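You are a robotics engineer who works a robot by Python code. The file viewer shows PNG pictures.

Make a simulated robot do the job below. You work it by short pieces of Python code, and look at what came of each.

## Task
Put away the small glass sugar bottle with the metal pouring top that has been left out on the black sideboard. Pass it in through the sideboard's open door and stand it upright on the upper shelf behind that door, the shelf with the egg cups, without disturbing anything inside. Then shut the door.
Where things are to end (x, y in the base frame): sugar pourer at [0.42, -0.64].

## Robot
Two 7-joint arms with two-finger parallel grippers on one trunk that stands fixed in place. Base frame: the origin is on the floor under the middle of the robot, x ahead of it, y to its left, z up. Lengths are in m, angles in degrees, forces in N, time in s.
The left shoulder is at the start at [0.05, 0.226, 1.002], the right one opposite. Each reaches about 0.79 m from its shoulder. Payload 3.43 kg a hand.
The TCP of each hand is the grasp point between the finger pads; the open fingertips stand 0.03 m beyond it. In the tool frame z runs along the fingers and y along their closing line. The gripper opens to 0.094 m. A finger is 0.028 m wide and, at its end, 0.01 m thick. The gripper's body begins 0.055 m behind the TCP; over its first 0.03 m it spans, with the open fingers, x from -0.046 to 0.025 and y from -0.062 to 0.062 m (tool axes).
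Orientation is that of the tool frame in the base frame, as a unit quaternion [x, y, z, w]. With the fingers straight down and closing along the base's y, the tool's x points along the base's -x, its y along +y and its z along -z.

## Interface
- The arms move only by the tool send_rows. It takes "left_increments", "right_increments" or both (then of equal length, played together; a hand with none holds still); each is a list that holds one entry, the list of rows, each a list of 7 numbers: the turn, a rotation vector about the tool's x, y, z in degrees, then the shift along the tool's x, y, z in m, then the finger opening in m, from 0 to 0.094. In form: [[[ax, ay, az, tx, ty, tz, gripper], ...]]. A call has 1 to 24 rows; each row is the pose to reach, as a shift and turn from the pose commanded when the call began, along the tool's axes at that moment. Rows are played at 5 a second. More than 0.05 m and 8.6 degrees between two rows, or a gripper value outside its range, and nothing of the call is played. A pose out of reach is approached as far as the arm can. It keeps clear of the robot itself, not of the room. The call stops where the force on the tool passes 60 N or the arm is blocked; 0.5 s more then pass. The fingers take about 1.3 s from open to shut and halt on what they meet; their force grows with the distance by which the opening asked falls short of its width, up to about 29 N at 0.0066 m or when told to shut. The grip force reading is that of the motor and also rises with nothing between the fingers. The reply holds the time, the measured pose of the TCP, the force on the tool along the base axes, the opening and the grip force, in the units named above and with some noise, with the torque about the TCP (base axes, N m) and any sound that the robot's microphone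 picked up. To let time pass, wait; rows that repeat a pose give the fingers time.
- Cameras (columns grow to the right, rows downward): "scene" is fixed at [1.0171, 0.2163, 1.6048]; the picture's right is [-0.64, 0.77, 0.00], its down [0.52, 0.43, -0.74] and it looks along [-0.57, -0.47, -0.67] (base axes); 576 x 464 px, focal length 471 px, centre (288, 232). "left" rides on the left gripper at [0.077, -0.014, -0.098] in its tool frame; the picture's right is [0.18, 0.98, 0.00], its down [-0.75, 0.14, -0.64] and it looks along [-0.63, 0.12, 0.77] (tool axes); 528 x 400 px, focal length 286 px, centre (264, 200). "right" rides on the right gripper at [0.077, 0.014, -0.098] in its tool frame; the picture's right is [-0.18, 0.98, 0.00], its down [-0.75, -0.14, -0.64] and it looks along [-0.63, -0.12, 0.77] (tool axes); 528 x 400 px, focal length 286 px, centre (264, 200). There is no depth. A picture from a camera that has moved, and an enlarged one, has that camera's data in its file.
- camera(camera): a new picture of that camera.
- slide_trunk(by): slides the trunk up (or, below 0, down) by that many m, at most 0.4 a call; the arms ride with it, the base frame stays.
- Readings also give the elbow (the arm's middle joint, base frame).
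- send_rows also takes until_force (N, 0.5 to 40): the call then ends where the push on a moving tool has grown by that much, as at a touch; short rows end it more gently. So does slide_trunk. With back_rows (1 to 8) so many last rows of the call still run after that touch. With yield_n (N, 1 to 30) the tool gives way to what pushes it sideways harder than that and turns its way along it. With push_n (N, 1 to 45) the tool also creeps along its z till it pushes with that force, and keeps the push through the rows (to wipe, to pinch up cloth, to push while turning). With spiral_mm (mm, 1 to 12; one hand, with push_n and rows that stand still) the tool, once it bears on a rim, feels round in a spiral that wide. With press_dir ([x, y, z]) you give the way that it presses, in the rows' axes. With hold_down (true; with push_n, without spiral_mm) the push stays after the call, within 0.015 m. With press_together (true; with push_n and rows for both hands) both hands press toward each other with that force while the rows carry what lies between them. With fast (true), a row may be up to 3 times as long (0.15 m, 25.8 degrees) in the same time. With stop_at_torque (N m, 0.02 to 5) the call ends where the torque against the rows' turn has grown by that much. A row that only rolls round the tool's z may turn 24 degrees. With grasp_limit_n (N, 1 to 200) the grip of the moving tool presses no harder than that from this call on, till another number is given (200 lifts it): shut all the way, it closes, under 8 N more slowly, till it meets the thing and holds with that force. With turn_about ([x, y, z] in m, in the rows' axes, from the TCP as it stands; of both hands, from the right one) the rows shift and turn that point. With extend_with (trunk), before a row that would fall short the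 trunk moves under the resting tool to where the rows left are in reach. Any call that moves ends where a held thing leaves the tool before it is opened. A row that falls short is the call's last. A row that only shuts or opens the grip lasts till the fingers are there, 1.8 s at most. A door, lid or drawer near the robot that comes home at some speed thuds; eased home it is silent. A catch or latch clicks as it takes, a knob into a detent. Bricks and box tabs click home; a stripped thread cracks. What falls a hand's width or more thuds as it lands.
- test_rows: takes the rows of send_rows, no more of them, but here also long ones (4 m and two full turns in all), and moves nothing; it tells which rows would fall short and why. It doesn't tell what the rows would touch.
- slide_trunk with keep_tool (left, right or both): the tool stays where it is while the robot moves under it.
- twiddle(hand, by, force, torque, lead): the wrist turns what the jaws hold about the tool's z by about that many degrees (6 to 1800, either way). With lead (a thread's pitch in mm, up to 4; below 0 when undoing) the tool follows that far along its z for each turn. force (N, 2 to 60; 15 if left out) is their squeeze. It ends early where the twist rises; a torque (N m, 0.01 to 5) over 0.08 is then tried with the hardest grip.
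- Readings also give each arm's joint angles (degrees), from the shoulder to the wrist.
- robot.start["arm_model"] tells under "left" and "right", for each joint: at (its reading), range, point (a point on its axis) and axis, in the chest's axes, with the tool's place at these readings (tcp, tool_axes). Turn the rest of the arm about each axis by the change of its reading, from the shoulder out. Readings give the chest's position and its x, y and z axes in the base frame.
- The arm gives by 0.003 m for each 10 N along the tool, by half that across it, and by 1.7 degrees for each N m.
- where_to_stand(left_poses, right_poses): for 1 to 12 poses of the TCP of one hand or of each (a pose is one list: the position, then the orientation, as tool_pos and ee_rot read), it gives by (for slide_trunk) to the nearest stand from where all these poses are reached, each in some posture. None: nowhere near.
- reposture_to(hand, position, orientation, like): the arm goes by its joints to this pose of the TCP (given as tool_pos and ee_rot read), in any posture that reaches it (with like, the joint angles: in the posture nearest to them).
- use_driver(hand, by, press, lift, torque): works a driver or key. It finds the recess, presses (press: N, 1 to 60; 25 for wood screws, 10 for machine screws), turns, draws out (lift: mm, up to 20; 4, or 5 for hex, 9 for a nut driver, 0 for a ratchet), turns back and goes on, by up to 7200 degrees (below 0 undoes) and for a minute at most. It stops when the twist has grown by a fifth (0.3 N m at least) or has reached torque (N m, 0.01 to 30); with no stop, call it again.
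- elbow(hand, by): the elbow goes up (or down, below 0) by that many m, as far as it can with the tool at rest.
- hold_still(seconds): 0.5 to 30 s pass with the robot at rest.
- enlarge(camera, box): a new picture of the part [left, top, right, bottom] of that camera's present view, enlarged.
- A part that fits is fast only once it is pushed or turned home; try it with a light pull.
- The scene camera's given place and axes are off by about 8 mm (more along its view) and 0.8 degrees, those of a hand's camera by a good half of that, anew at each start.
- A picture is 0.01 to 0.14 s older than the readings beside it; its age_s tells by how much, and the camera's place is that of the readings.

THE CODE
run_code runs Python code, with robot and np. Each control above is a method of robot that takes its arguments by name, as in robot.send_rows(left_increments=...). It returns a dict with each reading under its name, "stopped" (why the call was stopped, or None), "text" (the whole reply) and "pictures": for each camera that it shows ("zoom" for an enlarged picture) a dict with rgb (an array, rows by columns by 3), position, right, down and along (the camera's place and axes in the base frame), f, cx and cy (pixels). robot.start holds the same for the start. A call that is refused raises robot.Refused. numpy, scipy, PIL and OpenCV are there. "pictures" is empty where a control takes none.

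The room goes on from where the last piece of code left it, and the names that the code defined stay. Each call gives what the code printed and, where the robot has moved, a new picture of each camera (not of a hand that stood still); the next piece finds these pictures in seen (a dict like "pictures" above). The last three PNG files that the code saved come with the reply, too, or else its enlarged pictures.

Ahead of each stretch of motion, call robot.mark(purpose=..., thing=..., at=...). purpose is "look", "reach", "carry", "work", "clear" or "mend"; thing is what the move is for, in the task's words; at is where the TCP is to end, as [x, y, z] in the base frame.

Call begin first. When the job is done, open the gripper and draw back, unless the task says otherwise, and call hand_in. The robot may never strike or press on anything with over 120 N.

Request:
begin()

```text
The code runs in /workdir/runs/start0.
clock: 0.0
left_tool_pos: [0.3464, -0.0229, 1.2086]
left_ee_rot: [0.0, 1.0, -0.001, 0.001]
left_force: [0.2, -0.5, -0.3]
left_ft_torque: [-0.01, 0.01, 0.02]
left_grip_width: 0.0941
left_gripper_force: 0.1
left_joint angles: [148.6, -1.6, -101.1, 52.2, 146.0, -115.2, 61.1]
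left_elbow: [0.2091, 0.1974, 1.2596]
right_tool_pos: [0.2336, -0.3372, 1.1872]
right_ee_rot: [0.0, 1.0, 0.0, 0.0]
right_force: [-0.6, 0.4, -0.6]
right_ft_torque: [0.01, 0.01, 0.01]
right_grip_width: 0.0941
right_gripper_force: 0.0
right_joint angles: [19.9, 141.5, 17.3, 95.5, -30.4, 115.2, -161.2]
right_elbow: [-0.0135, -0.4079, 1.2331]
trunk travel left (down, up): [-0.03, 0.237]
chest position: [-0.0004, 0.0003, 1.0022]
chest axes: [[1.0, 0.0, 0.0], [0.0, 1.0, 0.0], [0.0, 0.0, 1.0]]
at 0 s; pictures: scene, right, left
```

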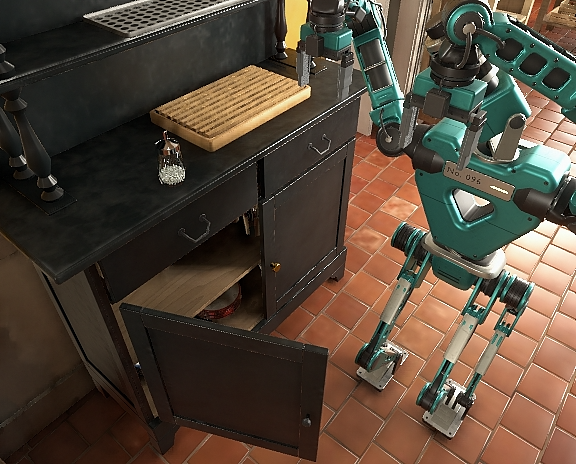

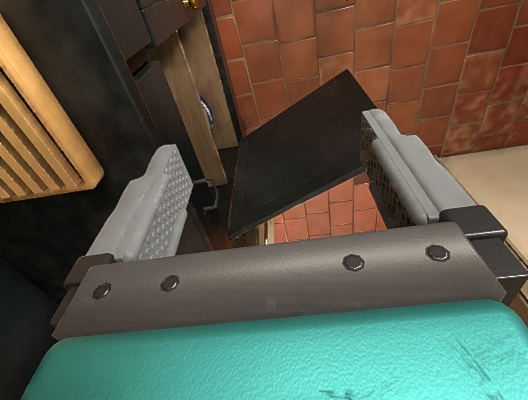

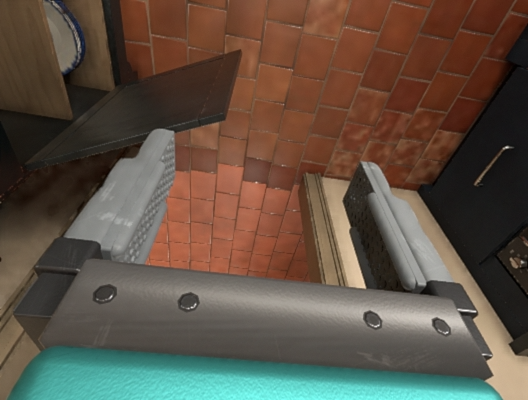

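```python
import json
from PIL import Image
S=robot.start
print(S.keys())
for k,v in S['pictures'].items():
    print(k,{a:(b if a!='rgb' else b.shape) for a,b in v.items()})
print(json.dumps(S['arm_model'],default=lambda o:np.array(o).tolist()))
z1=robot.enlarge(camera='scene',box=[130,110,226,200])
z2=robot.enlarge(camera='scene',box=[150,190,320,340])
z3=robot.enlarge(camera='scene',box=[90,270,350,464])
for z in (z1,z2,z3):
    print({a:(b if a!='rgb' else b.shape) for a,b in z['pictures']['zoom'].items()})
```

```text
dict_keys(['stopped', 'text', 'clock', 'left_tool_pos', 'left_ee_rot', 'left_force', 'left_ft_torque', 'left_grip_width', 'left_gripper_force', 'left_joint angles', 'left_elbow', 'right_tool_pos', 'right_ee_rot', 'right_force', 'right_ft_torque', 'right_grip_width', 'right_gripper_force', 'right_joint angles', 'right_elbow', 'trunk travel left (down, up)', 'chest position', 'chest axes', 'pictures', 'arm_model'])
scene {'position': array([1.0171, 0.2163, 1.6048]), 'right': array([-0.6362,  0.7716,  0.    ]), 'down': array([ 0.5197,  0.4285, -0.7392]), 'along': array([-0.5703, -0.4702, -0.6735]), 'f': 471.3, 'cx': 288.0, 'cy': 232.0, 'age_s': 0.11, 'rgb': (464, 576, 3)}
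right {'position': array([ 0.157 , -0.322 ,  1.2857]), 'right': array([ 1.838e-01,  9.829e-01, -8.000e-04]), 'down': array([ 0.754 , -0.1405,  0.6417]), 'along': array([ 0.6307, -0.1186, -0.767 ]), 'f': 286.1, 'cx': 264.0, 'cy': 200.0, 'age_s': 0.088, 'rgb': (400, 528, 3)}
left {'position': array([ 0.269 , -0.0388,  1.3062]), 'right': array([-0.1844,  0.9829, -0.0017]), 'down': array([0.7534, 0.1424, 0.6419]), 'along': array([ 0.6312,  0.1171, -0.7667]), 'f': 286.1, 'cx': 264.0, 'cy': 200.0, 'age_s': 0.115, 'rgb': (400, 528, 3)}
{"left": {"at": [148.65, -1.64, -101.08, 52.18, 146.0, -115.17, 61.13], "range": [[-66.0, 170.0], [-23.0, 147.0], [-147.0, 147.0], [2.0, 144.0], [-164.0, 164.0], [-115.0, 115.0], [-172.0, 172.0]], "point": [[0.05, 0.1612, 0.0], [0.05, 0.2256, 0.0], [0.0974, 0.223, 0.0778], [0.211, 0.1973, 0.2569], [0.2585, 0.1344, 0.3119], [0.3458, -0.0241, 0.397], [0.3459, -0.0241, 0.342]], "axis": [[0.0, -1.0, 0.0], [-0.854, 0.0, 0.5203], [-0.5201, 0.0285, -0.8536], [0.8409, 0.192, -0.5059], [-0.437, 0.7924, -0.4256], [-0.8757, -0.4829, -0.0001], [-0.0002, 0.0003, 1.0]], "slides": [false, false, false, false, false, false, false], "tcp": [0.3459, -0.0241, 0.207], "tool_axes": [[-1.0, -0.0001, -0.0002], [-0.0001, 1.0, -0.0003], [0.0002, -0.0003, -1.0]]}, "right": {"at": [19.9, 141.52, 17.28, 95.54, -30.37, 115.16, -161.22], "range": [[-66.0, 170.0], [-23.0, 147.0], [-147.0, 147.0], [2.0, 144.0], [-164.0, 164.0], [-115.0, 115.0], [-172.0, 172.0]], "point": [[0.05, -0.1612, 0.0], [0.05, -0.2256, 0.0], [0.0257, -0.2823, 0.0671], [-0.0143, -0.41, 0.2336], [0.0627, -0.3945, 0.2892], [0.2339, -0.3363, 0.3743], [0.234, -0.3363, 0.3193]], "axis": [[0.0, -1.0, 0.0], [-0.9403, 0.0, -0.3404], [-0.2665, -0.6222, 0.7361], [-0.4815, 0.7475, 0.4576], [0.8568, 0.2914, 0.4255],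 [-0.3221, 0.9467, 0.0], [0.0003, 0.0001, -1.0]], "slides": [false, false, false, false, false, false, false], "tcp": [0.234, -0.3362, 0.1843], "tool_axes": [[-1.0, -0.0002, -0.0003], [-0.0002, 1.0, 0.0001], [0.0003, 0.0001, -1.0]]}}
{'position': array([1.0171, 0.2163, 1.6048]), 'right': array([-0.6362,  0.7716,  0.    ]), 'down': array([ 0.5197,  0.4285, -0.7392]), 'along': array([-0.5703, -0.4702, -0.6735]), 'f': 2429.6, 'cx': 855.1, 'cy': 629.0, 'age_s': 0.11, 'rgb': (464, 576, 3)}
{'position': array([1.0171, 0.2163, 1.6048]), 'right': array([-0.6362,  0.7716,  0.    ]), 'down': array([ 0.5197,  0.4285, -0.7392]), 'along': array([-0.5703, -0.4702, -0.6735]), 'f': 1457.8, 'cx': 451.9, 'cy': 129.9, 'age_s': 0.11, 'rgb': (464, 576, 3)}
{'position': array([1.0171, 0.2163, 1.6048]), 'right': array([-0.6362,  0.7716,  0.    ]), 'down': array([ 0.5197,  0.4285, -0.7392]), 'along': array([-0.5703, -0.4702, -0.6735]), 'f': 1044.0, 'cx': 438.6, 'cy': -50.0, 'age_s': 0.11, 'rgb': (464, 576, 3)}
at 0 s; pictures: 002_zoom.png, 003_zoom.png, 004_zoom.png
```

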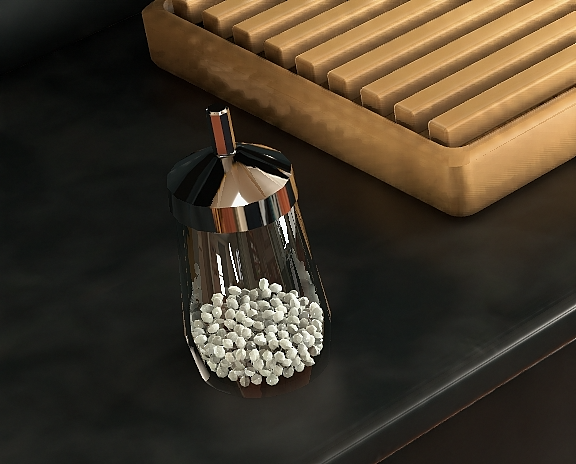

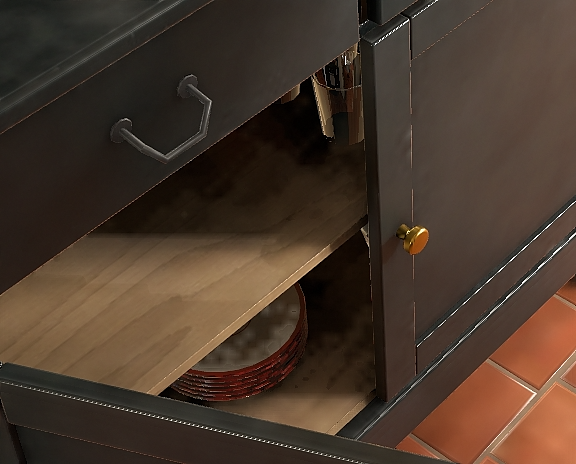

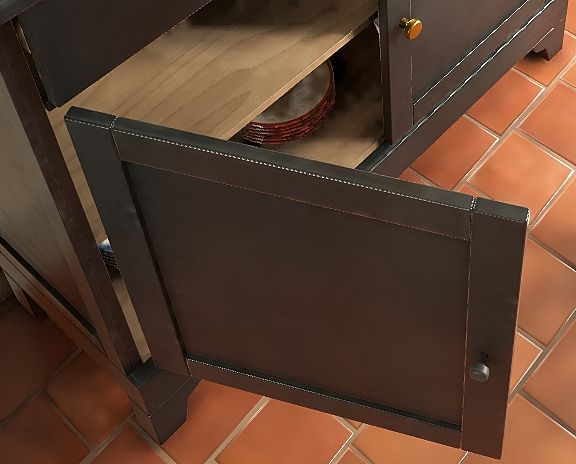

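```python
import cv2
from scipy.spatial.transform import Rotation as Rot
def ray(p,u,v):
    d=p['along']+p['right']*(u-p['cx'])/p['f']+p['down']*(v-p['cy'])/p['f']
    return p['position'],d/np.linalg.norm(d)
def proj(p,X):
    d=np.array(X)-p['position']; 
    z=d@p['along']
    return np.array([p['cx']+p['f']*(d@p['right'])/z,p['cy']+p['f']*(d@p['down'])/z])
def tri(*obs):
    A=np.zeros((3,3));b=np.zeros(3)
    rs=[ray(*o) for o in obs]
    for o,d in rs:
        M=np.eye(3)-np.outer(d,d);A+=M;b+=M@o
    X=np.linalg.solve(A,b)
    return X.round(4),[round(float(np.linalg.norm(np.cross(X-o,d))),4) for o,d in rs]
def hit(p,u,v,ax,val):
    o,d=ray(p,u,v);t=(val-o[ax])/d[ax];return (o+t*d).round(4)
def save(p,name,s=2,g=1.0,box=None):
    im=p['rgb'] if isinstance(p,dict) else p
    im=(255*(im/255.)**g).astype(np.uint8)
    if box: im=im[box[1]:box[3],box[0]:box[2]]
    Image.fromarray(cv2.resize(im,None,fx=s,fy=s,interpolation=cv2.INTER_CUBIC)).save(name)
P0=S['pictures']
Z1,Z2,Z3=[z['pictures']['zoom'] for z in (z1,z2,z3)]
save(P0['scene'],'a.png',2,0.6);save(P0['right'],'b.png',2,0.6);save(P0['left'],'c.png',2,0.6)
```

```text
at 0 s; pictures: a.png, b.png, c.png
```

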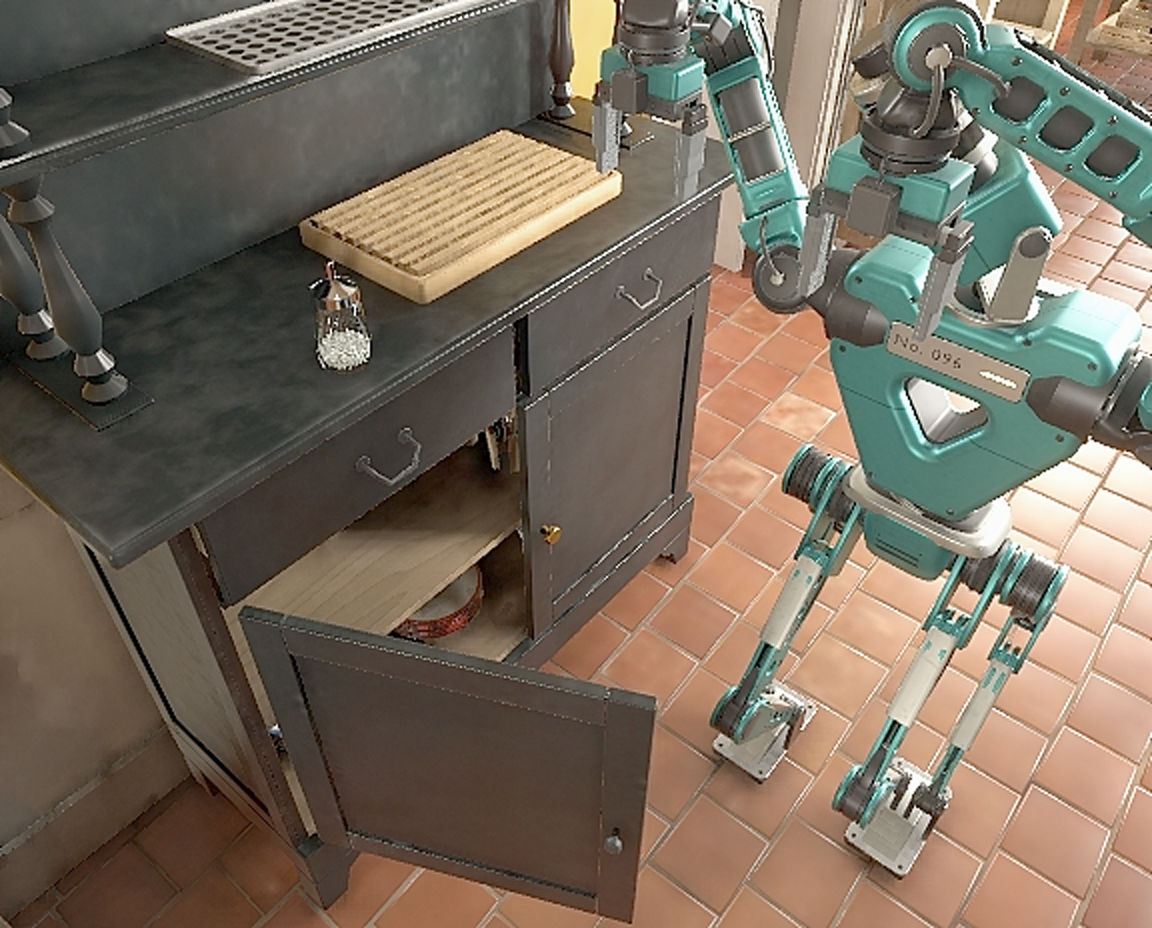

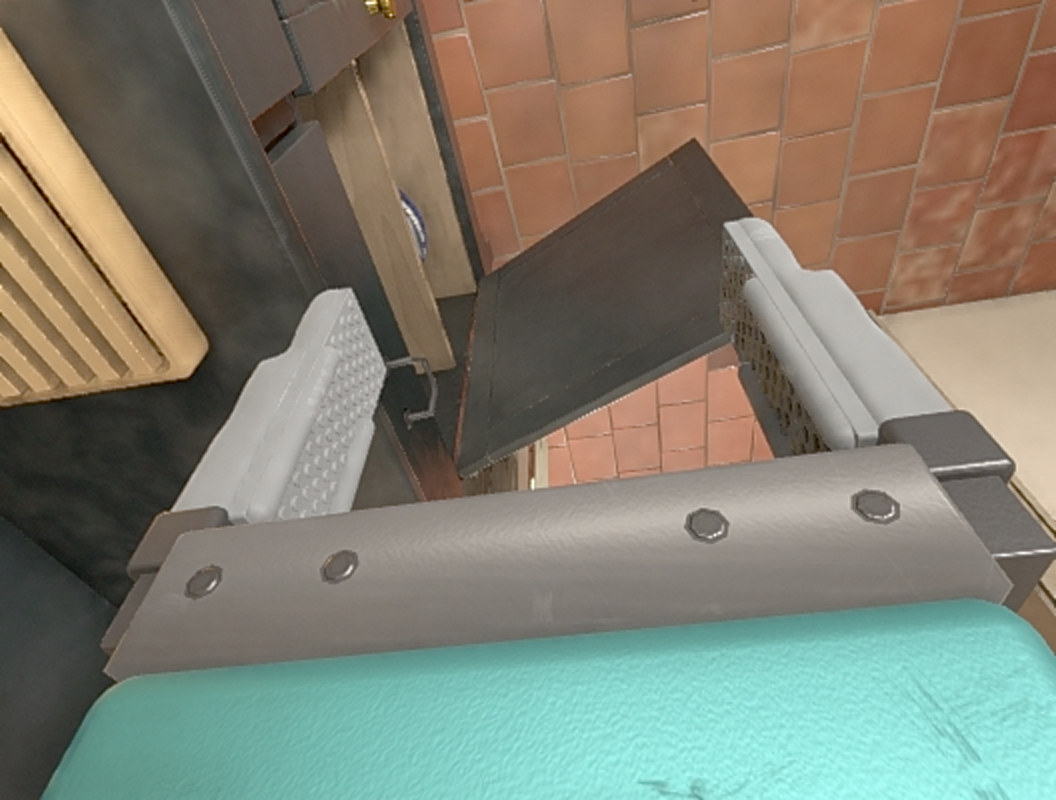

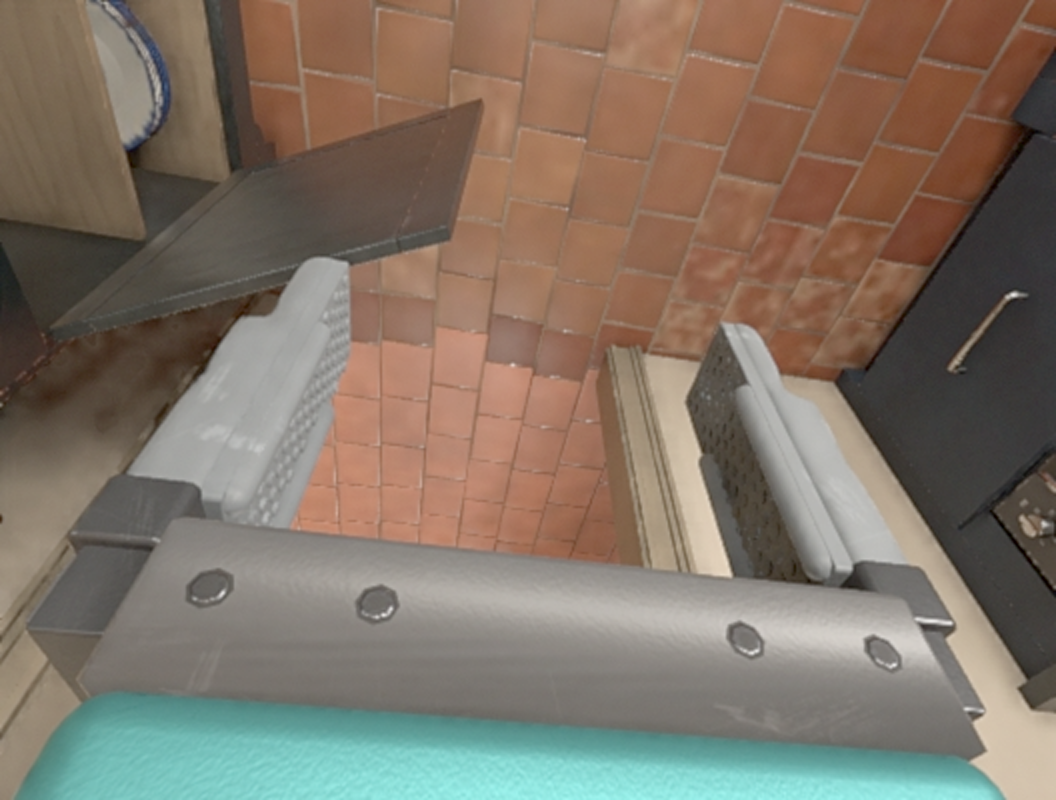

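```python
sc,R0,L0=P0['scene'],P0['right'],P0['left']
print('door top hinge', tri((sc,121,304),(R0,229,236),(L0,25,166)))
print('door top free', tri((sc,328,349),(L0,224,118)))
print('door bot free', tri((sc,316,461),(R0,347,70),(L0,241,50)))
print('knob', tri((sc,275,267),(R0,192,2)))
print('handle end 1', tri((sc,202,218),(R0,193,183)), tri((sc,181,232),(R0,204,208)))
print('handle corner', tri((Z2,210,101),(R0,213,181)), tri((Z2,165,158),(R0,216,207)))
print('board bottom corner', tri((sc,212,151),(R0,102,181)))
print('drawer top corner', tri((sc,257,162),(R0,135,79)))
print('drawer bot corner', tri((sc,258,203),(R0,159,61)))
print('closed door top corner', tri((Z2,372,40),(R0,155,46)))
print('shelf corner',tri((R0,227,185),(L0,73,119)))
print('floor shelf corner',tri((R0,238,146),(L0,115,90)))
print('foot', hit(sc,163,454,2,0),hit(sc,337,281,2,0),hit(sc,105,397,2,0))
```

```text
door top hinge (array([ 0.7276, -0.526 ,  0.7395]), [0.0035, 0.0079, 0.009])
door top free (array([ 0.5256, -0.0768,  0.7551]), [0.0027, 0.0027])
door bot free (array([ 0.5226, -0.0797,  0.1702]), [0.0042, 0.0057, 0.0058])
knob (array([ 0.2014, -0.5097,  0.4504]), [0.0025, 0.0025])
handle end 1 (array([ 0.461 , -0.5216,  0.8333]), [0.0005, 0.0005]) (array([ 0.5289, -0.5221,  0.8326]), [0.0012, 0.0012])
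handle corner (array([ 0.4638, -0.4844,  0.8372]), [0.0049, 0.0049]) (array([ 0.5261, -0.4872,  0.8294]), [0.009, 0.009])
board bottom corner (array([ 0.3499, -0.589 ,  0.953 ]), [0.0053, 0.0053])
drawer top corner (array([ 0.2473, -0.5204,  0.8875]), [0.0055, 0.0055])
drawer bot corner (array([ 0.2543, -0.5251,  0.752 ]), [0.0003, 0.0003])
closed door top corner (array([ 0.2334, -0.5279,  0.7376]), [0.0001, 0.0001])
shelf corner (array([ 0.7751, -0.5817,  0.4166]), [0.0018, 0.0018])
floor shelf corner (array([ 0.7744, -0.5595,  0.1295]), [0.0031, 0.0031])
foot [ 0.7709 -0.5267  0.    ] [-0.2285 -0.5225  0.    ] [ 0.7738 -0.8506  0.    ]
at 0 s; pictures: none, as the robot has not moved
```

```python
for z in (0.91,0.93,0.95):
    b=hit(Z1,262,358,2,z); print(z,'base',b,'depth',(b-sc['position'])@sc['along'], 'tip',hit(Z1,217,109,1,b[1]),hit(Z1,217,109,0,b[0]),'cap',hit(Z1,231,176,1,b[1]))
    print('  top front edge',hit(sc,57,277,2,z),hit(sc,364,88,2,z),'back',hit(sc,52,156,2,z), 'column',hit(sc,52,195,2,z))
e1=robot.enlarge(camera='scene',box=[225,190,285,250])['pictures']['zoom']
e2=robot.enlarge(camera='right',box=[110,0,290,250])['pictures']['zoom']
e3=robot.enlarge(camera='scene',box=[290,0,500,180])['pictures']['zoom']
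save(e1,'a.png',1.5,0.5);save(e2,'b.png',2,0.6);save(e3,'c.png',1.5,0.7)
```

```text
0.91 base [ 0.4611 -0.614   0.91  ] depth 1.17544166 tip [ 0.4584 -0.614   1.0452] [ 0.4611 -0.61    1.0479] cap [ 0.4581 -0.614   1.0104]
  top front edge [ 0.8221 -0.5377  0.91  ] [-0.2738 -0.5236  0.91  ] back [ 0.5965 -0.944   0.91  ] column [ 0.6869 -0.7887  0.91  ]
0.93 base [ 0.4771 -0.5901  0.93  ] depth 1.1416090799999998 tip [ 0.4745 -0.5901  1.0613] [ 0.4771 -0.5862  1.0639] cap [ 0.4742 -0.5901  1.0275]
  top front edge [ 0.8277 -0.516   0.93  ] [-0.2366 -0.5023  0.93  ] back [ 0.6086 -0.9106  0.93  ] column [ 0.6964 -0.7597  0.93  ]
0.95 base [ 0.4931 -0.5662  0.95  ] depth 1.1077765 tip [ 0.4906 -0.5662  1.0774] [ 0.4931 -0.5625  1.0799] cap [ 0.4903 -0.5662  1.0446]
  top front edge [ 0.8333 -0.4943  0.95  ] [-0.1994 -0.481   0.95  ] back [ 0.6207 -0.8772  0.95  ] column [ 0.7059 -0.7308  0.95  ]
at 0 s; pictures: a.png, b.png, c.png
```

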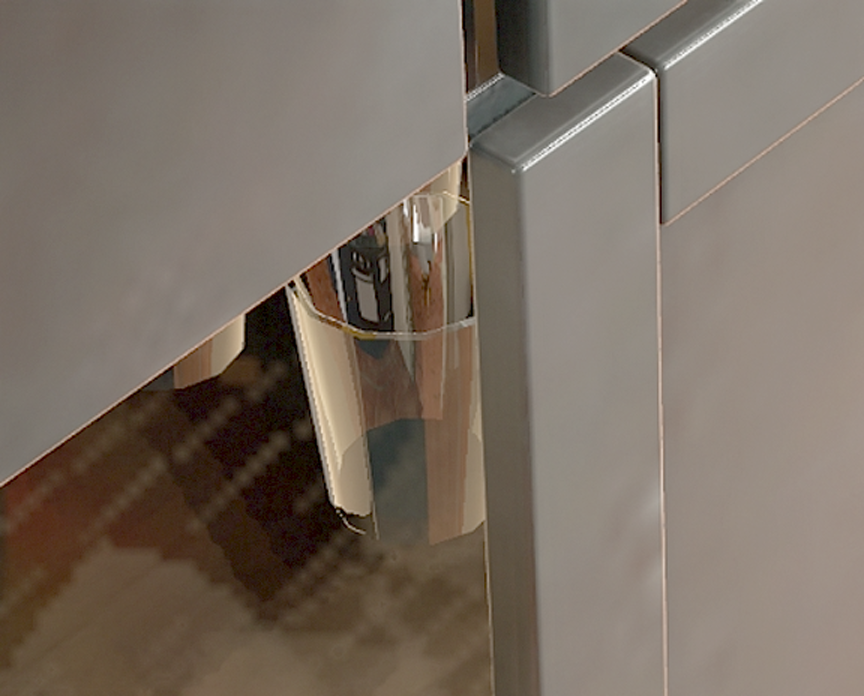

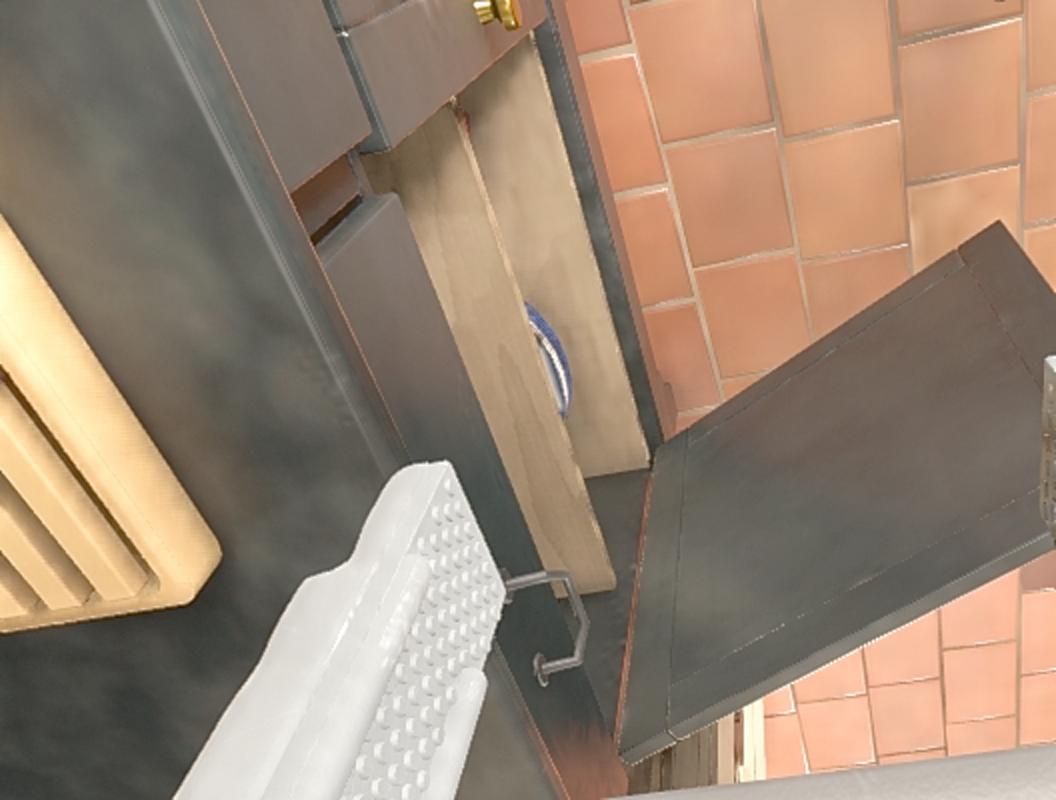

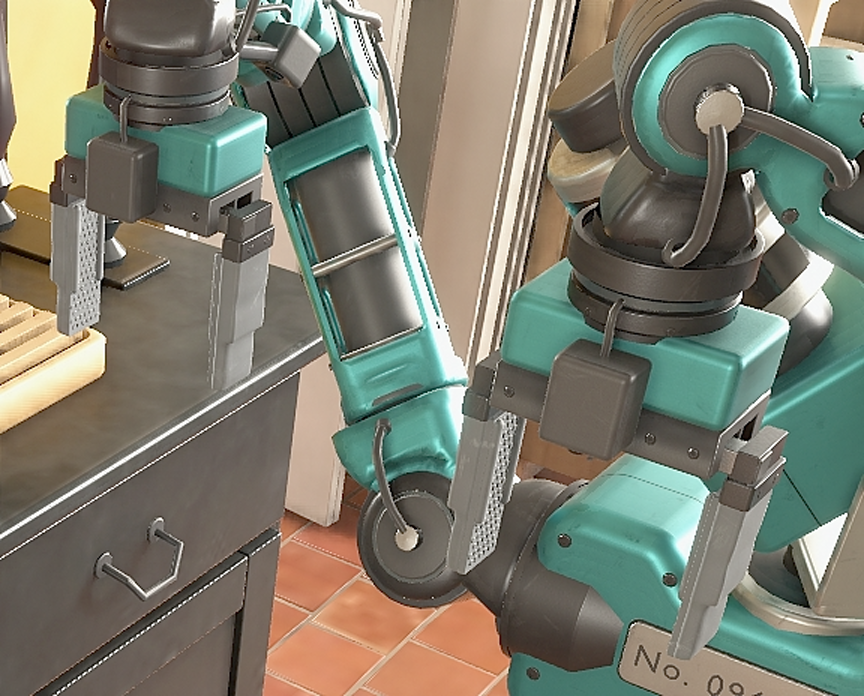

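```python
from scipy.optimize import least_squares
np.set_printoptions(precision=4,suppress=True,linewidth=160)
AM=S['arm_model']
def fk(q,hand='right',chest=(0,0,1.0022)):
    m=AM[hand];R=np.eye(3);t=np.zeros(3);pts=[]
    for i in range(7):
        a=np.array(m['axis'][i]);a=a/np.linalg.norm(a);p=np.array(m['point'][i])
        pts.append(R@p+t)
        th=np.radians(q[i]-m['at'][i]);K=np.array([[0,-a[2],a[1]],[a[2],0,-a[0]],[-a[1],a[0],0]])
        Ri=np.eye(3)+np.sin(th)*K+(1-np.cos(th))*K@K
        t=t+R@(p-Ri@p);R=R@Ri
    c=np.array(chest)
    return R@np.array(m['tcp'])+t+c,R@np.array(m['tool_axes']).T,np.array(pts)+c
def ori(az,tilt,camup):
    az,tilt=np.radians([az,tilt])
    h=np.array([np.cos(az),np.sin(az),0]);up=np.array([0,0,1.])
    z=h*np.cos(tilt)-up*np.sin(tilt);x=h*np.sin(tilt)+up*np.cos(tilt)
    if not camup:x=-x
    return np.column_stack([x,np.cross(z,x),z])
def ik(p,R,q0,hand='right',chest=(0,0,1.0022),w=1e-5):
    rg=np.array(AM[hand]['range'])
    def f(q):
        pp,RR,_=fk(q,hand,chest)
        return np.r_[pp-p,0.3*Rot.from_matrix(RR@R.T).as_rotvec(),w*(q-q0)]
    q0=np.clip(np.array(q0,float),rg[:,0]+.01,rg[:,1]-.01)
    r=least_squares(f,q0,bounds=(rg[:,0],rg[:,1]),x_scale=50,max_nfev=60)
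    return r.x,np.linalg.norm(r.fun[:6])
rng=np.random.default_rng(0)
def sols(p,R,hand='right',chest=(0,0,1.0022),n=25):
    rg=np.array(AM[hand]['range']);out=[]
    for i in range(n):
        q,e=ik(np.array(p),R,rng.uniform(rg[:,0],rg[:,1]),hand,chest)
        if e<1e-3: out.append(q)
    return sorted(out,key=lambda q:(q[5]>0,q[2]))
for cu in (0,1):
    for nm,p in (('grasp',(0.475,-0.595,0.99)),('place',(0.42,-0.64,0.49))):
        print(cu,nm)
        for q in sols(p,ori(-55,35,cu),n=16): print('  ',q.round(0),fk(q)[2][3].round(3))
for h in ('left','right'):
    p=np.array(S[h+'_tool_pos'])
    for s in(-1,1): print(h,proj(e3,p+[0,s*0.052,-0.03])*1.5)
print('cup',hit(e1,410/1.5,485/1.5,2,0.43),hit(e1,180/1.5,335/1.5,2,0.43))
print('shelf edge',[hit(Z2,u,v,2,z) for z in(0.41,0.43,0.45) for u,v in((146,392),(365,215))])
print('shelf edge R',[hit(e2,u/2,v/2,2,z) for z in(0.41,0.43,0.45) for u,v in((452,105),(612,588))])
```

```text
0 grasp
   [ 133.   81. -120.   97.   46.  -81.   69.] [ 0.103 -0.523  1.038]
   [ 64.  79. -41.  97.  37. -89.  60.] [ 0.12  -0.521  0.985]
   [-16. 147. -19.  97.  78. -34.  97.] [ 0.136 -0.397  1.239]
   [-11. 130.  -7.  97.  69. -51.  89.] [ 0.106 -0.459  1.19 ]
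   [128.  -8. 114.  97. -84. -24. -52.] [ 0.295 -0.2    1.182]
   [ 145.    4.  135.   97. -141.   -2.  -14.] [ 0.233 -0.26   1.243]
   [ 115.   82.  -99.   97. -136.   83. -113.] [ 0.106 -0.524  1.024]
   [  65.   80.  -44.   97. -142.   88. -119.] [ 0.119 -0.522  0.987]
   [ -10.  126.   -3.   97. -114.   55.  -93.] [ 0.1   -0.472  1.173]
   [  42.   58.   -0.   97. -164.   99. -140.] [ 0.173 -0.483  0.896]
   [  50.   29.   22.   97.  164.   99. -171.] [ 0.263 -0.378  0.847]
   [  50.   28.   23.   97.  163.   99. -172.] [ 0.264 -0.376  0.847]
   [ -41.   99.   52.   97. -133.   80. -110.] [ 0.101 -0.523  1.044]
   [139.  -1. 128.  97.  83.  10. 129.] [ 0.258 -0.234  1.225]
0 place
   [  47.   50. -120.   44.    2.  -35.  152.] [ 0.197 -0.447  0.853]
   [ 28.  51. -73.  44. -10. -34. 129.] [ 0.15  -0.451  0.823]
   [ 10.  27.  14.  44. -33. -22.  70.] [ 0.117 -0.368  0.742]
   [ 18.  15.  47.  44. -30. -14.  31.] [ 0.151 -0.32   0.731]
   [ 31.   9.  80.  44.   6. -10. -42.] [ 0.205 -0.292  0.748]
   [ 41.   9. 104.  44.  29. -14. -92.] [ 0.241 -0.294  0.775]
   [  52.   15.  132.   44.   34.  -20. -128.] [ 0.269 -0.318  0.811]
   [  56.   20.  147.   44.   32.  -24. -143.] [ 0.274 -0.339  0.83 ]
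   [  48.   13.  123.   44. -146.   18.   62.] [ 0.262 -0.308  0.799]
1 grasp
   [  81.   81.  -62.   97.   40.  -86. -117.] [ 0.113 -0.523  1.002]
   [ 59.  13.  35.  97. -33. -91. 172.] [ 0.31  -0.306  0.865]
   [ 60.  12.  37.  97. -35. -90. 171.] [ 0.313 -0.3    0.868]
   [ 124.   82. -111.   97. -135.   82.   68.] [ 0.105 -0.524  1.031]
   [ -16.  147.  -19.   97. -102.   34.   97.] [ 0.136 -0.397  1.239]
   [ -16.  147.  -19.   97. -102.   34.   97.] [ 0.136 -0.397  1.239]
   [  43.   64.   -7.   97. -158.   97.   46.] [ 0.156 -0.498  0.917]
   [ 59.  13.  36.  97. 147.  91.  -8.] [ 0.31  -0.305  0.865]
   [ 69.   2.  48.  97. 134.  81. -20.] [ 0.338 -0.249  0.907]
   [ 78.  -5.  58.  97. 126.  73. -27.] [ 0.349 -0.217  0.947]
   [138.  -2. 127.  97.  85.  11. -52.] [ 0.261 -0.231  1.222]
1 place
   [  42.   51. -106.   44.   -2.  -35.  -35.] [ 0.182 -0.451  0.845]
   [ 29.  52. -76.  44.  -9. -34. -49.] [ 0.153 -0.451  0.826]
   [ 15.  45. -37.  44. -20. -31. -70.] [ 0.122 -0.433  0.791]
   [  9.  33.   1.  44. -31. -25. -97.] [ 0.112 -0.389  0.753]
   [ 25.  11.  66.  44. -13. -11. 172.] [ 0.182 -0.299  0.738]
   [ 43.  10. 110.  44.  32. -15.  79.] [ 0.248 -0.297  0.782]
   [ 20.  49. -52.  44. 164.  32. 118.] [ 0.133 -0.443  0.806]
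   [ 20.  49. -52.  44. 164.  32. 118.] [ 0.133 -0.443  0.806]
   [ 20.  49. -52.  44. 164.  32. 118.] [ 0.133 -0.443  0.806]
   [ 16.  17.  42.  44. 148.  15.  38.] [ 0.145 -0.326  0.731]
   [ 23.  12.  61.  44. 160.  11.   5.] [ 0.172 -0.304  0.735]
   [ 24.  11.  64.  44. 164.  11.  -3.] [ 0.179 -0.301  0.737]
left [474.7366 539.3355]
left [697.2186 623.4395]
right [ 73.4406 304.6924]
right [224.7691 357.777 ]
cup [ 0.1037 -0.7042  0.43  ] [ 0.0978 -0.8124  0.43  ]
shelf edge [array([ 0.5084, -0.6061,  0.41  ]), array([ 0.1801, -0.6026,  0.41  ]), array([ 0.5169, -0.5923,  0.43  ]), array([ 0.1941, -0.5889,  0.43  ]), array([ 0.5254, -0.5786,  0.45  ]), array([ 0.2081, -0.5752,  0.45  ])]
shelf edge R [array([ 0.2595, -0.5812,  0.41  ]), array([ 0.7714, -0.584 ,  0.41  ]), array([ 0.2572, -0.5753,  0.43  ]), array([ 0.7573, -0.578 ,  0.43  ]), array([ 0.2548, -0.5694,  0.45  ]), array([ 0.7433, -0.572 ,  0.45  ])]
at 0 s; pictures: none, as the robot has not moved
```

```python
def zoom(cam,u,v,h=25):
    return robot.enlarge(camera=cam,box=[int(u-h),int(v-h),int(u+h),int(v+h)])['pictures']['zoom']
def sheet(items,name,g=0.6,cols=3):
    zs=[];ims=[]
    for cam,u,v,h in items:
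        z=zoom(cam,u,v,h);H,W=z['rgb'].shape[:2];x0=(W-400)//2;y0=(H-400)//2
        z=dict(z);z['rgb']=z['rgb'][y0:y0+400,x0:x0+400];i=len(zs)
        z['cx']+=-x0+400*(i%cols);z['cy']+=-y0+400*(i//cols);z['cam']=cam;zs.append(z)
    rows=(len(zs)+cols-1)//cols;im=np.zeros((400*rows,400*cols,3),np.uint8)
    for i,z in enumerate(zs): im[400*(i//cols):400*(i//cols)+400,400*(i%cols):400*(i%cols)+400]=z['rgb']
    save(im,name,1,g);return zs
A=sheet([('scene',304,82,20),('scene',344,96,20),('scene',405,143,20),('scene',462,165,20),('scene',192,228,30),('scene',212,145,25)],'a.png')
B=sheet([('scene',130,310,25),('scene',315,352,25),('scene',308,438,25),('right',205,195,25),('right',90,178,25),('right',150,55,35)],'b.png')
C=sheet([('left',35,160,25),('left',212,115,25),('left',232,58,25),('right',238,228,25),('right',345,80,25),('scene',262,185,35)],'c.png')
```

```text
at 0 s; pictures: a.png, b.png, c.png
```

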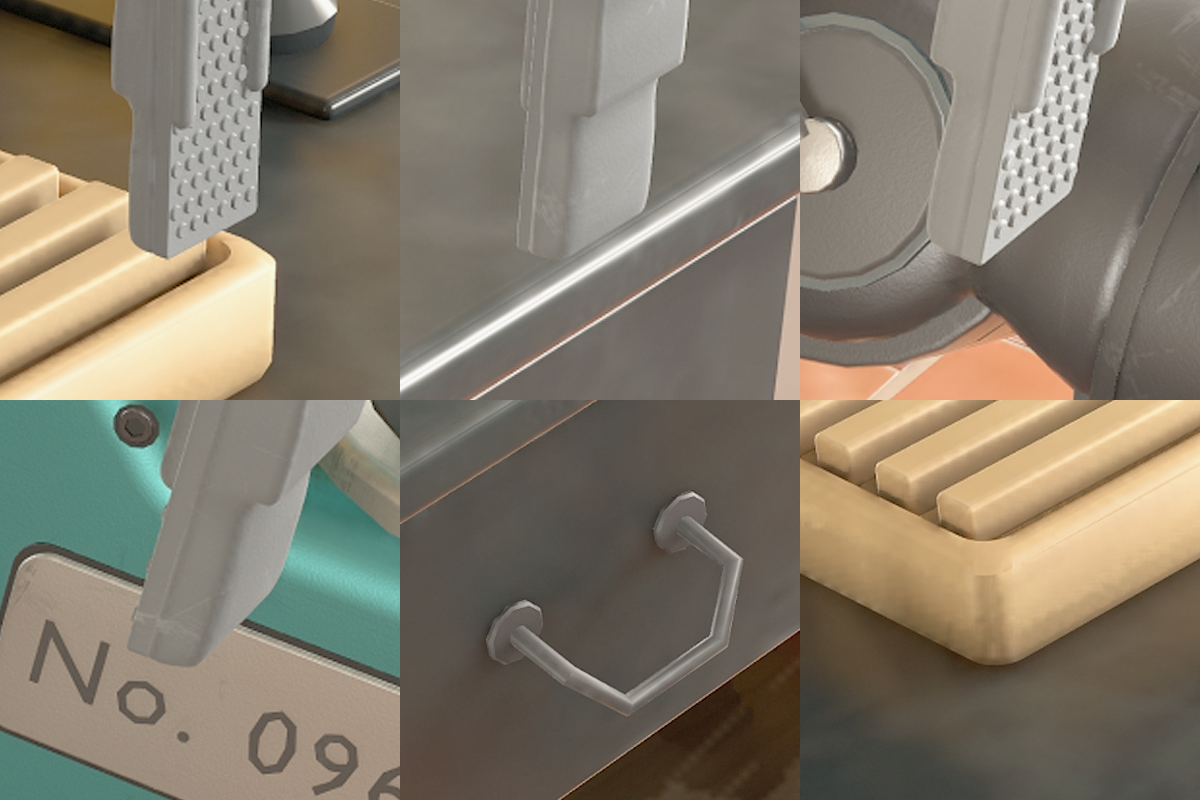

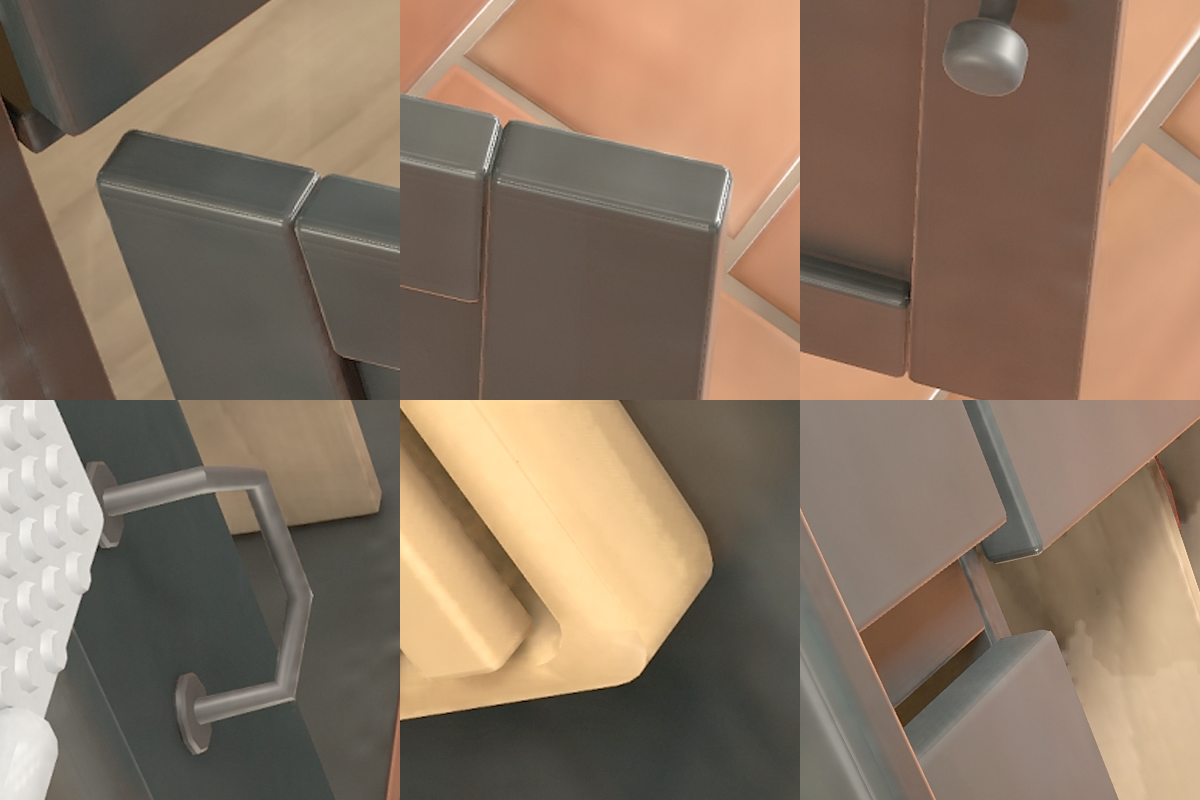

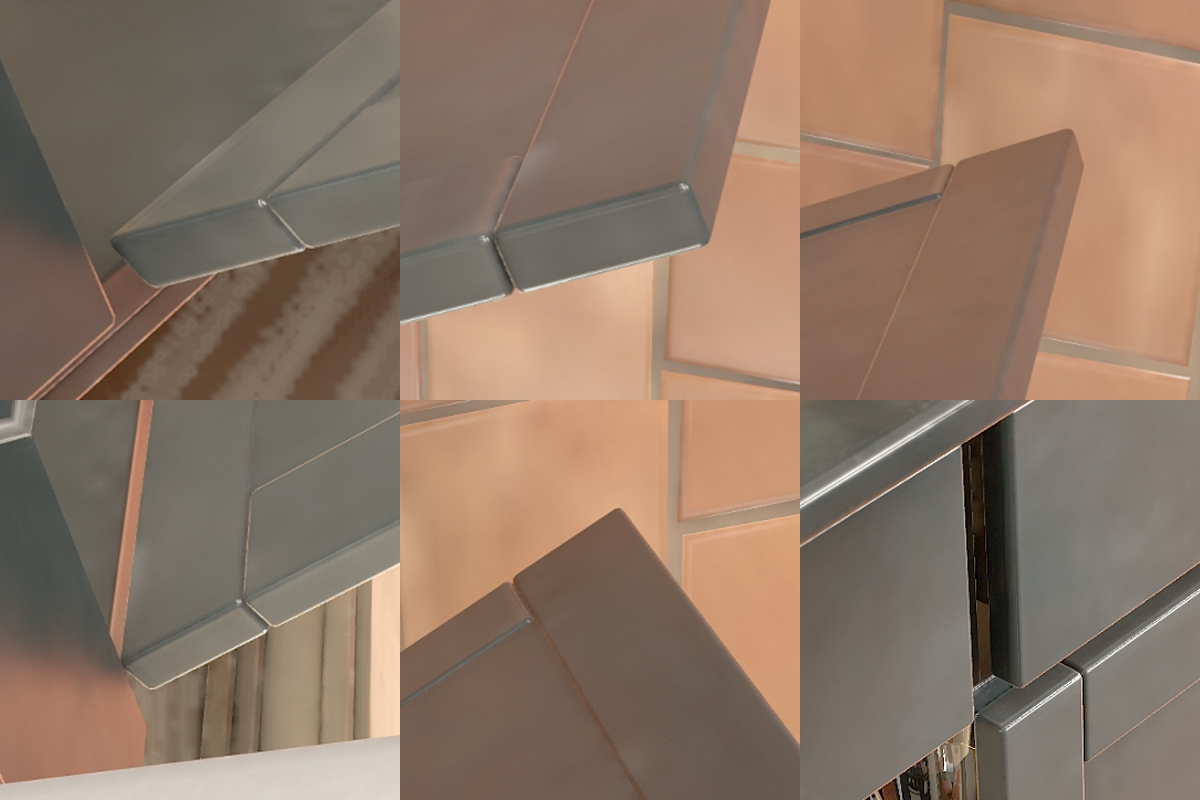

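```python
CAL={c:np.zeros(6) for c in('scene','left','right')}
def cor(p,cam=None,cal=None):
    cam=cam or p['cam'];x=(cal or CAL)[cam]
    M=np.column_stack([p['right'],p['down'],p['along']]);M2=M@Rot.from_rotvec(x[:3]).as_matrix()
    q=dict(p);q['position']=p['position']+M@x[3:];q['right'],q['down'],q['along']=M2.T;return q
for p,c in((sc,'scene'),(R0,'right'),(L0,'left'),(Z1,'scene'),(Z2,'scene'),(Z3,'scene'),(e1,'scene'),(e2,'right')):p['cam']=c
PTS={'hinge_o':[(B[0],97,180),(C[0],155,288),(C[3],152,689)],
'hinge_i':[(B[0],132,129),(C[0],110,240),(C[3],124,665)],
'j1o':[(B[0],293,224),(C[0],306,249),(C[3],269,629)],
'j1i':[(B[0],320,174),(C[0],265,200),(C[3],243,598)],
'free_o':[(B[1],718,230),(C[1],708,244)],
'free_i':[(B[1],731,168),(C[1],688,182)],
'j2o':[(B[1],490,178),(C[1],515,291)],
'j2i':[(B[1],503,119),(C[1],494,234)],
'h2':[(A[4],519,635),(B[3],198,711)],'h1':[(A[4],686,526),(B[3],107,502)],
'hb1':[(A[4],735,560),(B[3],205,478)],'hb2':[(A[4],720,642),(B[3],260,481)],'hb3':[(A[4],628,705),(B[3],301,596)],
'cdoor':[(C[5],1003,730),(B[5],1042,551)],'dr2':[(C[5],1020,688),(B[5],1006,520)],'dr1':[(B[0],75,135),(C[0],115,320)],
'bot_i':[(C[2],1071,128),(C[4],619,507)],'board':[(A[5],990,665),(B[4],712,565)],'boardt':[(A[5],988,570),(B[4],637,675)]}
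pr,pl=np.array(S['right_tool_pos']),np.array(S['left_tool_pos'])
KN=[(A[0],212.5,234,pr+[0,-.047,-.03]),(A[2],1027,226.5,pl+[0,-.047,-.03]),
(R0,184.5,165,pr+[0,-.047,-.03]),(R0,362,137.5,pr+[0,.047,-.03]),(L0,174.5,157.5,pl+[0,-.047,-.03]),(L0,352,183,pl+[0,.047,-.03])]
def ba():
    names=list(PTS);x0=np.r_[np.zeros(18),np.concatenate([tri(*PTS[n])[0] for n in names])]
    def f(x):
        cal={'scene':x[:6],'left':x[6:12],'right':x[12:18]};X=dict(zip(names,x[18:].reshape(-1,3)));r=[]
        for c,k in(('scene',1),('left',.6),('right',.6)):
            r+=list(cal[c][:3]/np.radians(.5*k))+list(cal[c][3:]/(np.array([.005,.005,.008])*k))
        for n in names:
            for p,u,v in PTS[n]: r+=list((proj(cor(p,cal=cal),X[n])-[u,v])/p['f']/(.001 if p['cam']=='scene' else .002))
        for p,u,v,Y in KN: r+=list((proj(cor(p,cal=cal),Y)-[u,v])/p['f']/(.002 if p['cam']=='scene' else .01))
        for n in('hinge_i','j1o','j1i','free_o','free_i','j2o','j2i','cdoor'): r.append((X[n][2]-X['hinge_o'][2])/.002)
        r.append((X['dr1'][2]-X['dr2'][2])/.002)
        return np.array(r)
    s=least_squares(f,x0,loss='soft_l1',x_scale=.01);x=s.x
    CAL.update({'scene':x[:6],'left':x[6:12],'right':x[12:18]})
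    print('rms',np.sqrt(np.mean(s.fun**2)),np.abs(s.fun).max())
    for c in CAL: print(c,np.degrees(CAL[c][:3]),CAL[c][3:])
    return dict(zip(names,x[18:].reshape(-1,3)))
X=ba()
for n in X:print(n,X[n])
for z in (0.92,0.93,0.94):
    b=hit(cor(Z1),262,358,2,z); print(z,'base',b,'tip',hit(cor(Z1),217,109,1,b[1]),'cap',hit(cor(Z1),231,176,1,b[1]))
    print('  edge',hit(cor(A[1]),600,262,2,z),hit(cor(Z1),480,370,2,z),hit(cor(e2),235/2,140/2,2,z))
print('shelf corner',tri((cor(B[3]),378,513),(cor(L0),72,119.5)))
for z in(.41,.42,.43,.44):print(z,hit(cor(Z2),146,392,2,z),hit(cor(Z2),365,215,2,z),hit(cor(B[3]),378,513,2,z))
```

```text
rms 0.436895467311181 2.228148055510269
scene [ 0.2896 -0.1031 -0.4287] [ 0.0017 -0.0011 -0.0085]
left [ 0.2182 -0.6684  0.1881] [ 0.0018 -0.0051 -0.0028]
right [-0.304   0.0956 -0.008 ] [-0.0035  0.0018 -0.0015]
hinge_o [ 0.7358 -0.5245  0.7436]
hinge_i [ 0.7203 -0.5313  0.744 ]
j1o [ 0.7128 -0.4761  0.7436]
j1i [ 0.6982 -0.4834  0.743 ]
free_o [ 0.5262 -0.0768  0.7437]
free_i [ 0.5107 -0.084   0.7437]
j2o [ 0.5487 -0.1258  0.7434]
j2i [ 0.534  -0.1327  0.7435]
h2 [ 0.5306 -0.5218  0.8399]
h1 [ 0.4605 -0.5216  0.8399]
hb1 [ 0.4602 -0.4977  0.8375]
hb2 [ 0.4767 -0.4912  0.8175]
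hb3 [ 0.5155 -0.4921  0.8168]
cdoor [ 0.2369 -0.526   0.7443]
dr2 [ 0.225  -0.5264  0.761 ]
dr1 [ 0.7364 -0.5257  0.7607]
bot_i [ 0.5083 -0.0863  0.2001]
board [ 0.3476 -0.5951  0.9495]
boardt [ 0.3472 -0.5931  0.982 ]
0.92 base [ 0.4649 -0.6129  0.92  ] tip [ 0.4631 -0.6129  1.0552] cap [ 0.4625 -0.6129  1.0204]
  edge [-0.1582 -0.5283  0.92  ] [ 0.4037 -0.5252  0.92  ] [ 0.1982 -0.5154  0.92  ]
0.93 base [ 0.4729 -0.6008  0.93  ] tip [ 0.4712 -0.6008  1.0633] cap [ 0.4706 -0.6008  1.029 ]
  edge [-0.1412 -0.5175  0.93  ] [ 0.4126 -0.5144  0.93  ] [ 0.197  -0.5102  0.93  ]
0.94 base [ 0.481  -0.5887  0.94  ] tip [ 0.4793 -0.5887  1.0714] cap [ 0.4787 -0.5887  1.0376]
  edge [-0.1241 -0.5066  0.94  ] [ 0.4215 -0.5036  0.94  ] [ 0.1959 -0.5051  0.94  ]
shelf corner (array([ 0.7391, -0.567 ,  0.4684]), [0.0016, 0.0016])
0.41 [ 0.5047 -0.6112  0.41  ] [ 0.1721 -0.6113  0.41  ] [ 0.7826 -0.585   0.41  ]
0.42 [ 0.509  -0.6043  0.42  ] [ 0.1792 -0.6044  0.42  ] [ 0.7755 -0.5821  0.42  ]
0.43 [ 0.5133 -0.5974  0.43  ] [ 0.1863 -0.5974  0.43  ] [ 0.7683 -0.5791  0.43  ]
0.44 [ 0.5175 -0.5904  0.44  ] [ 0.1933 -0.5905  0.44  ] [ 0.7612 -0.5761  0.44  ]
at 0 s; pictures: none, as the robot has not moved
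```

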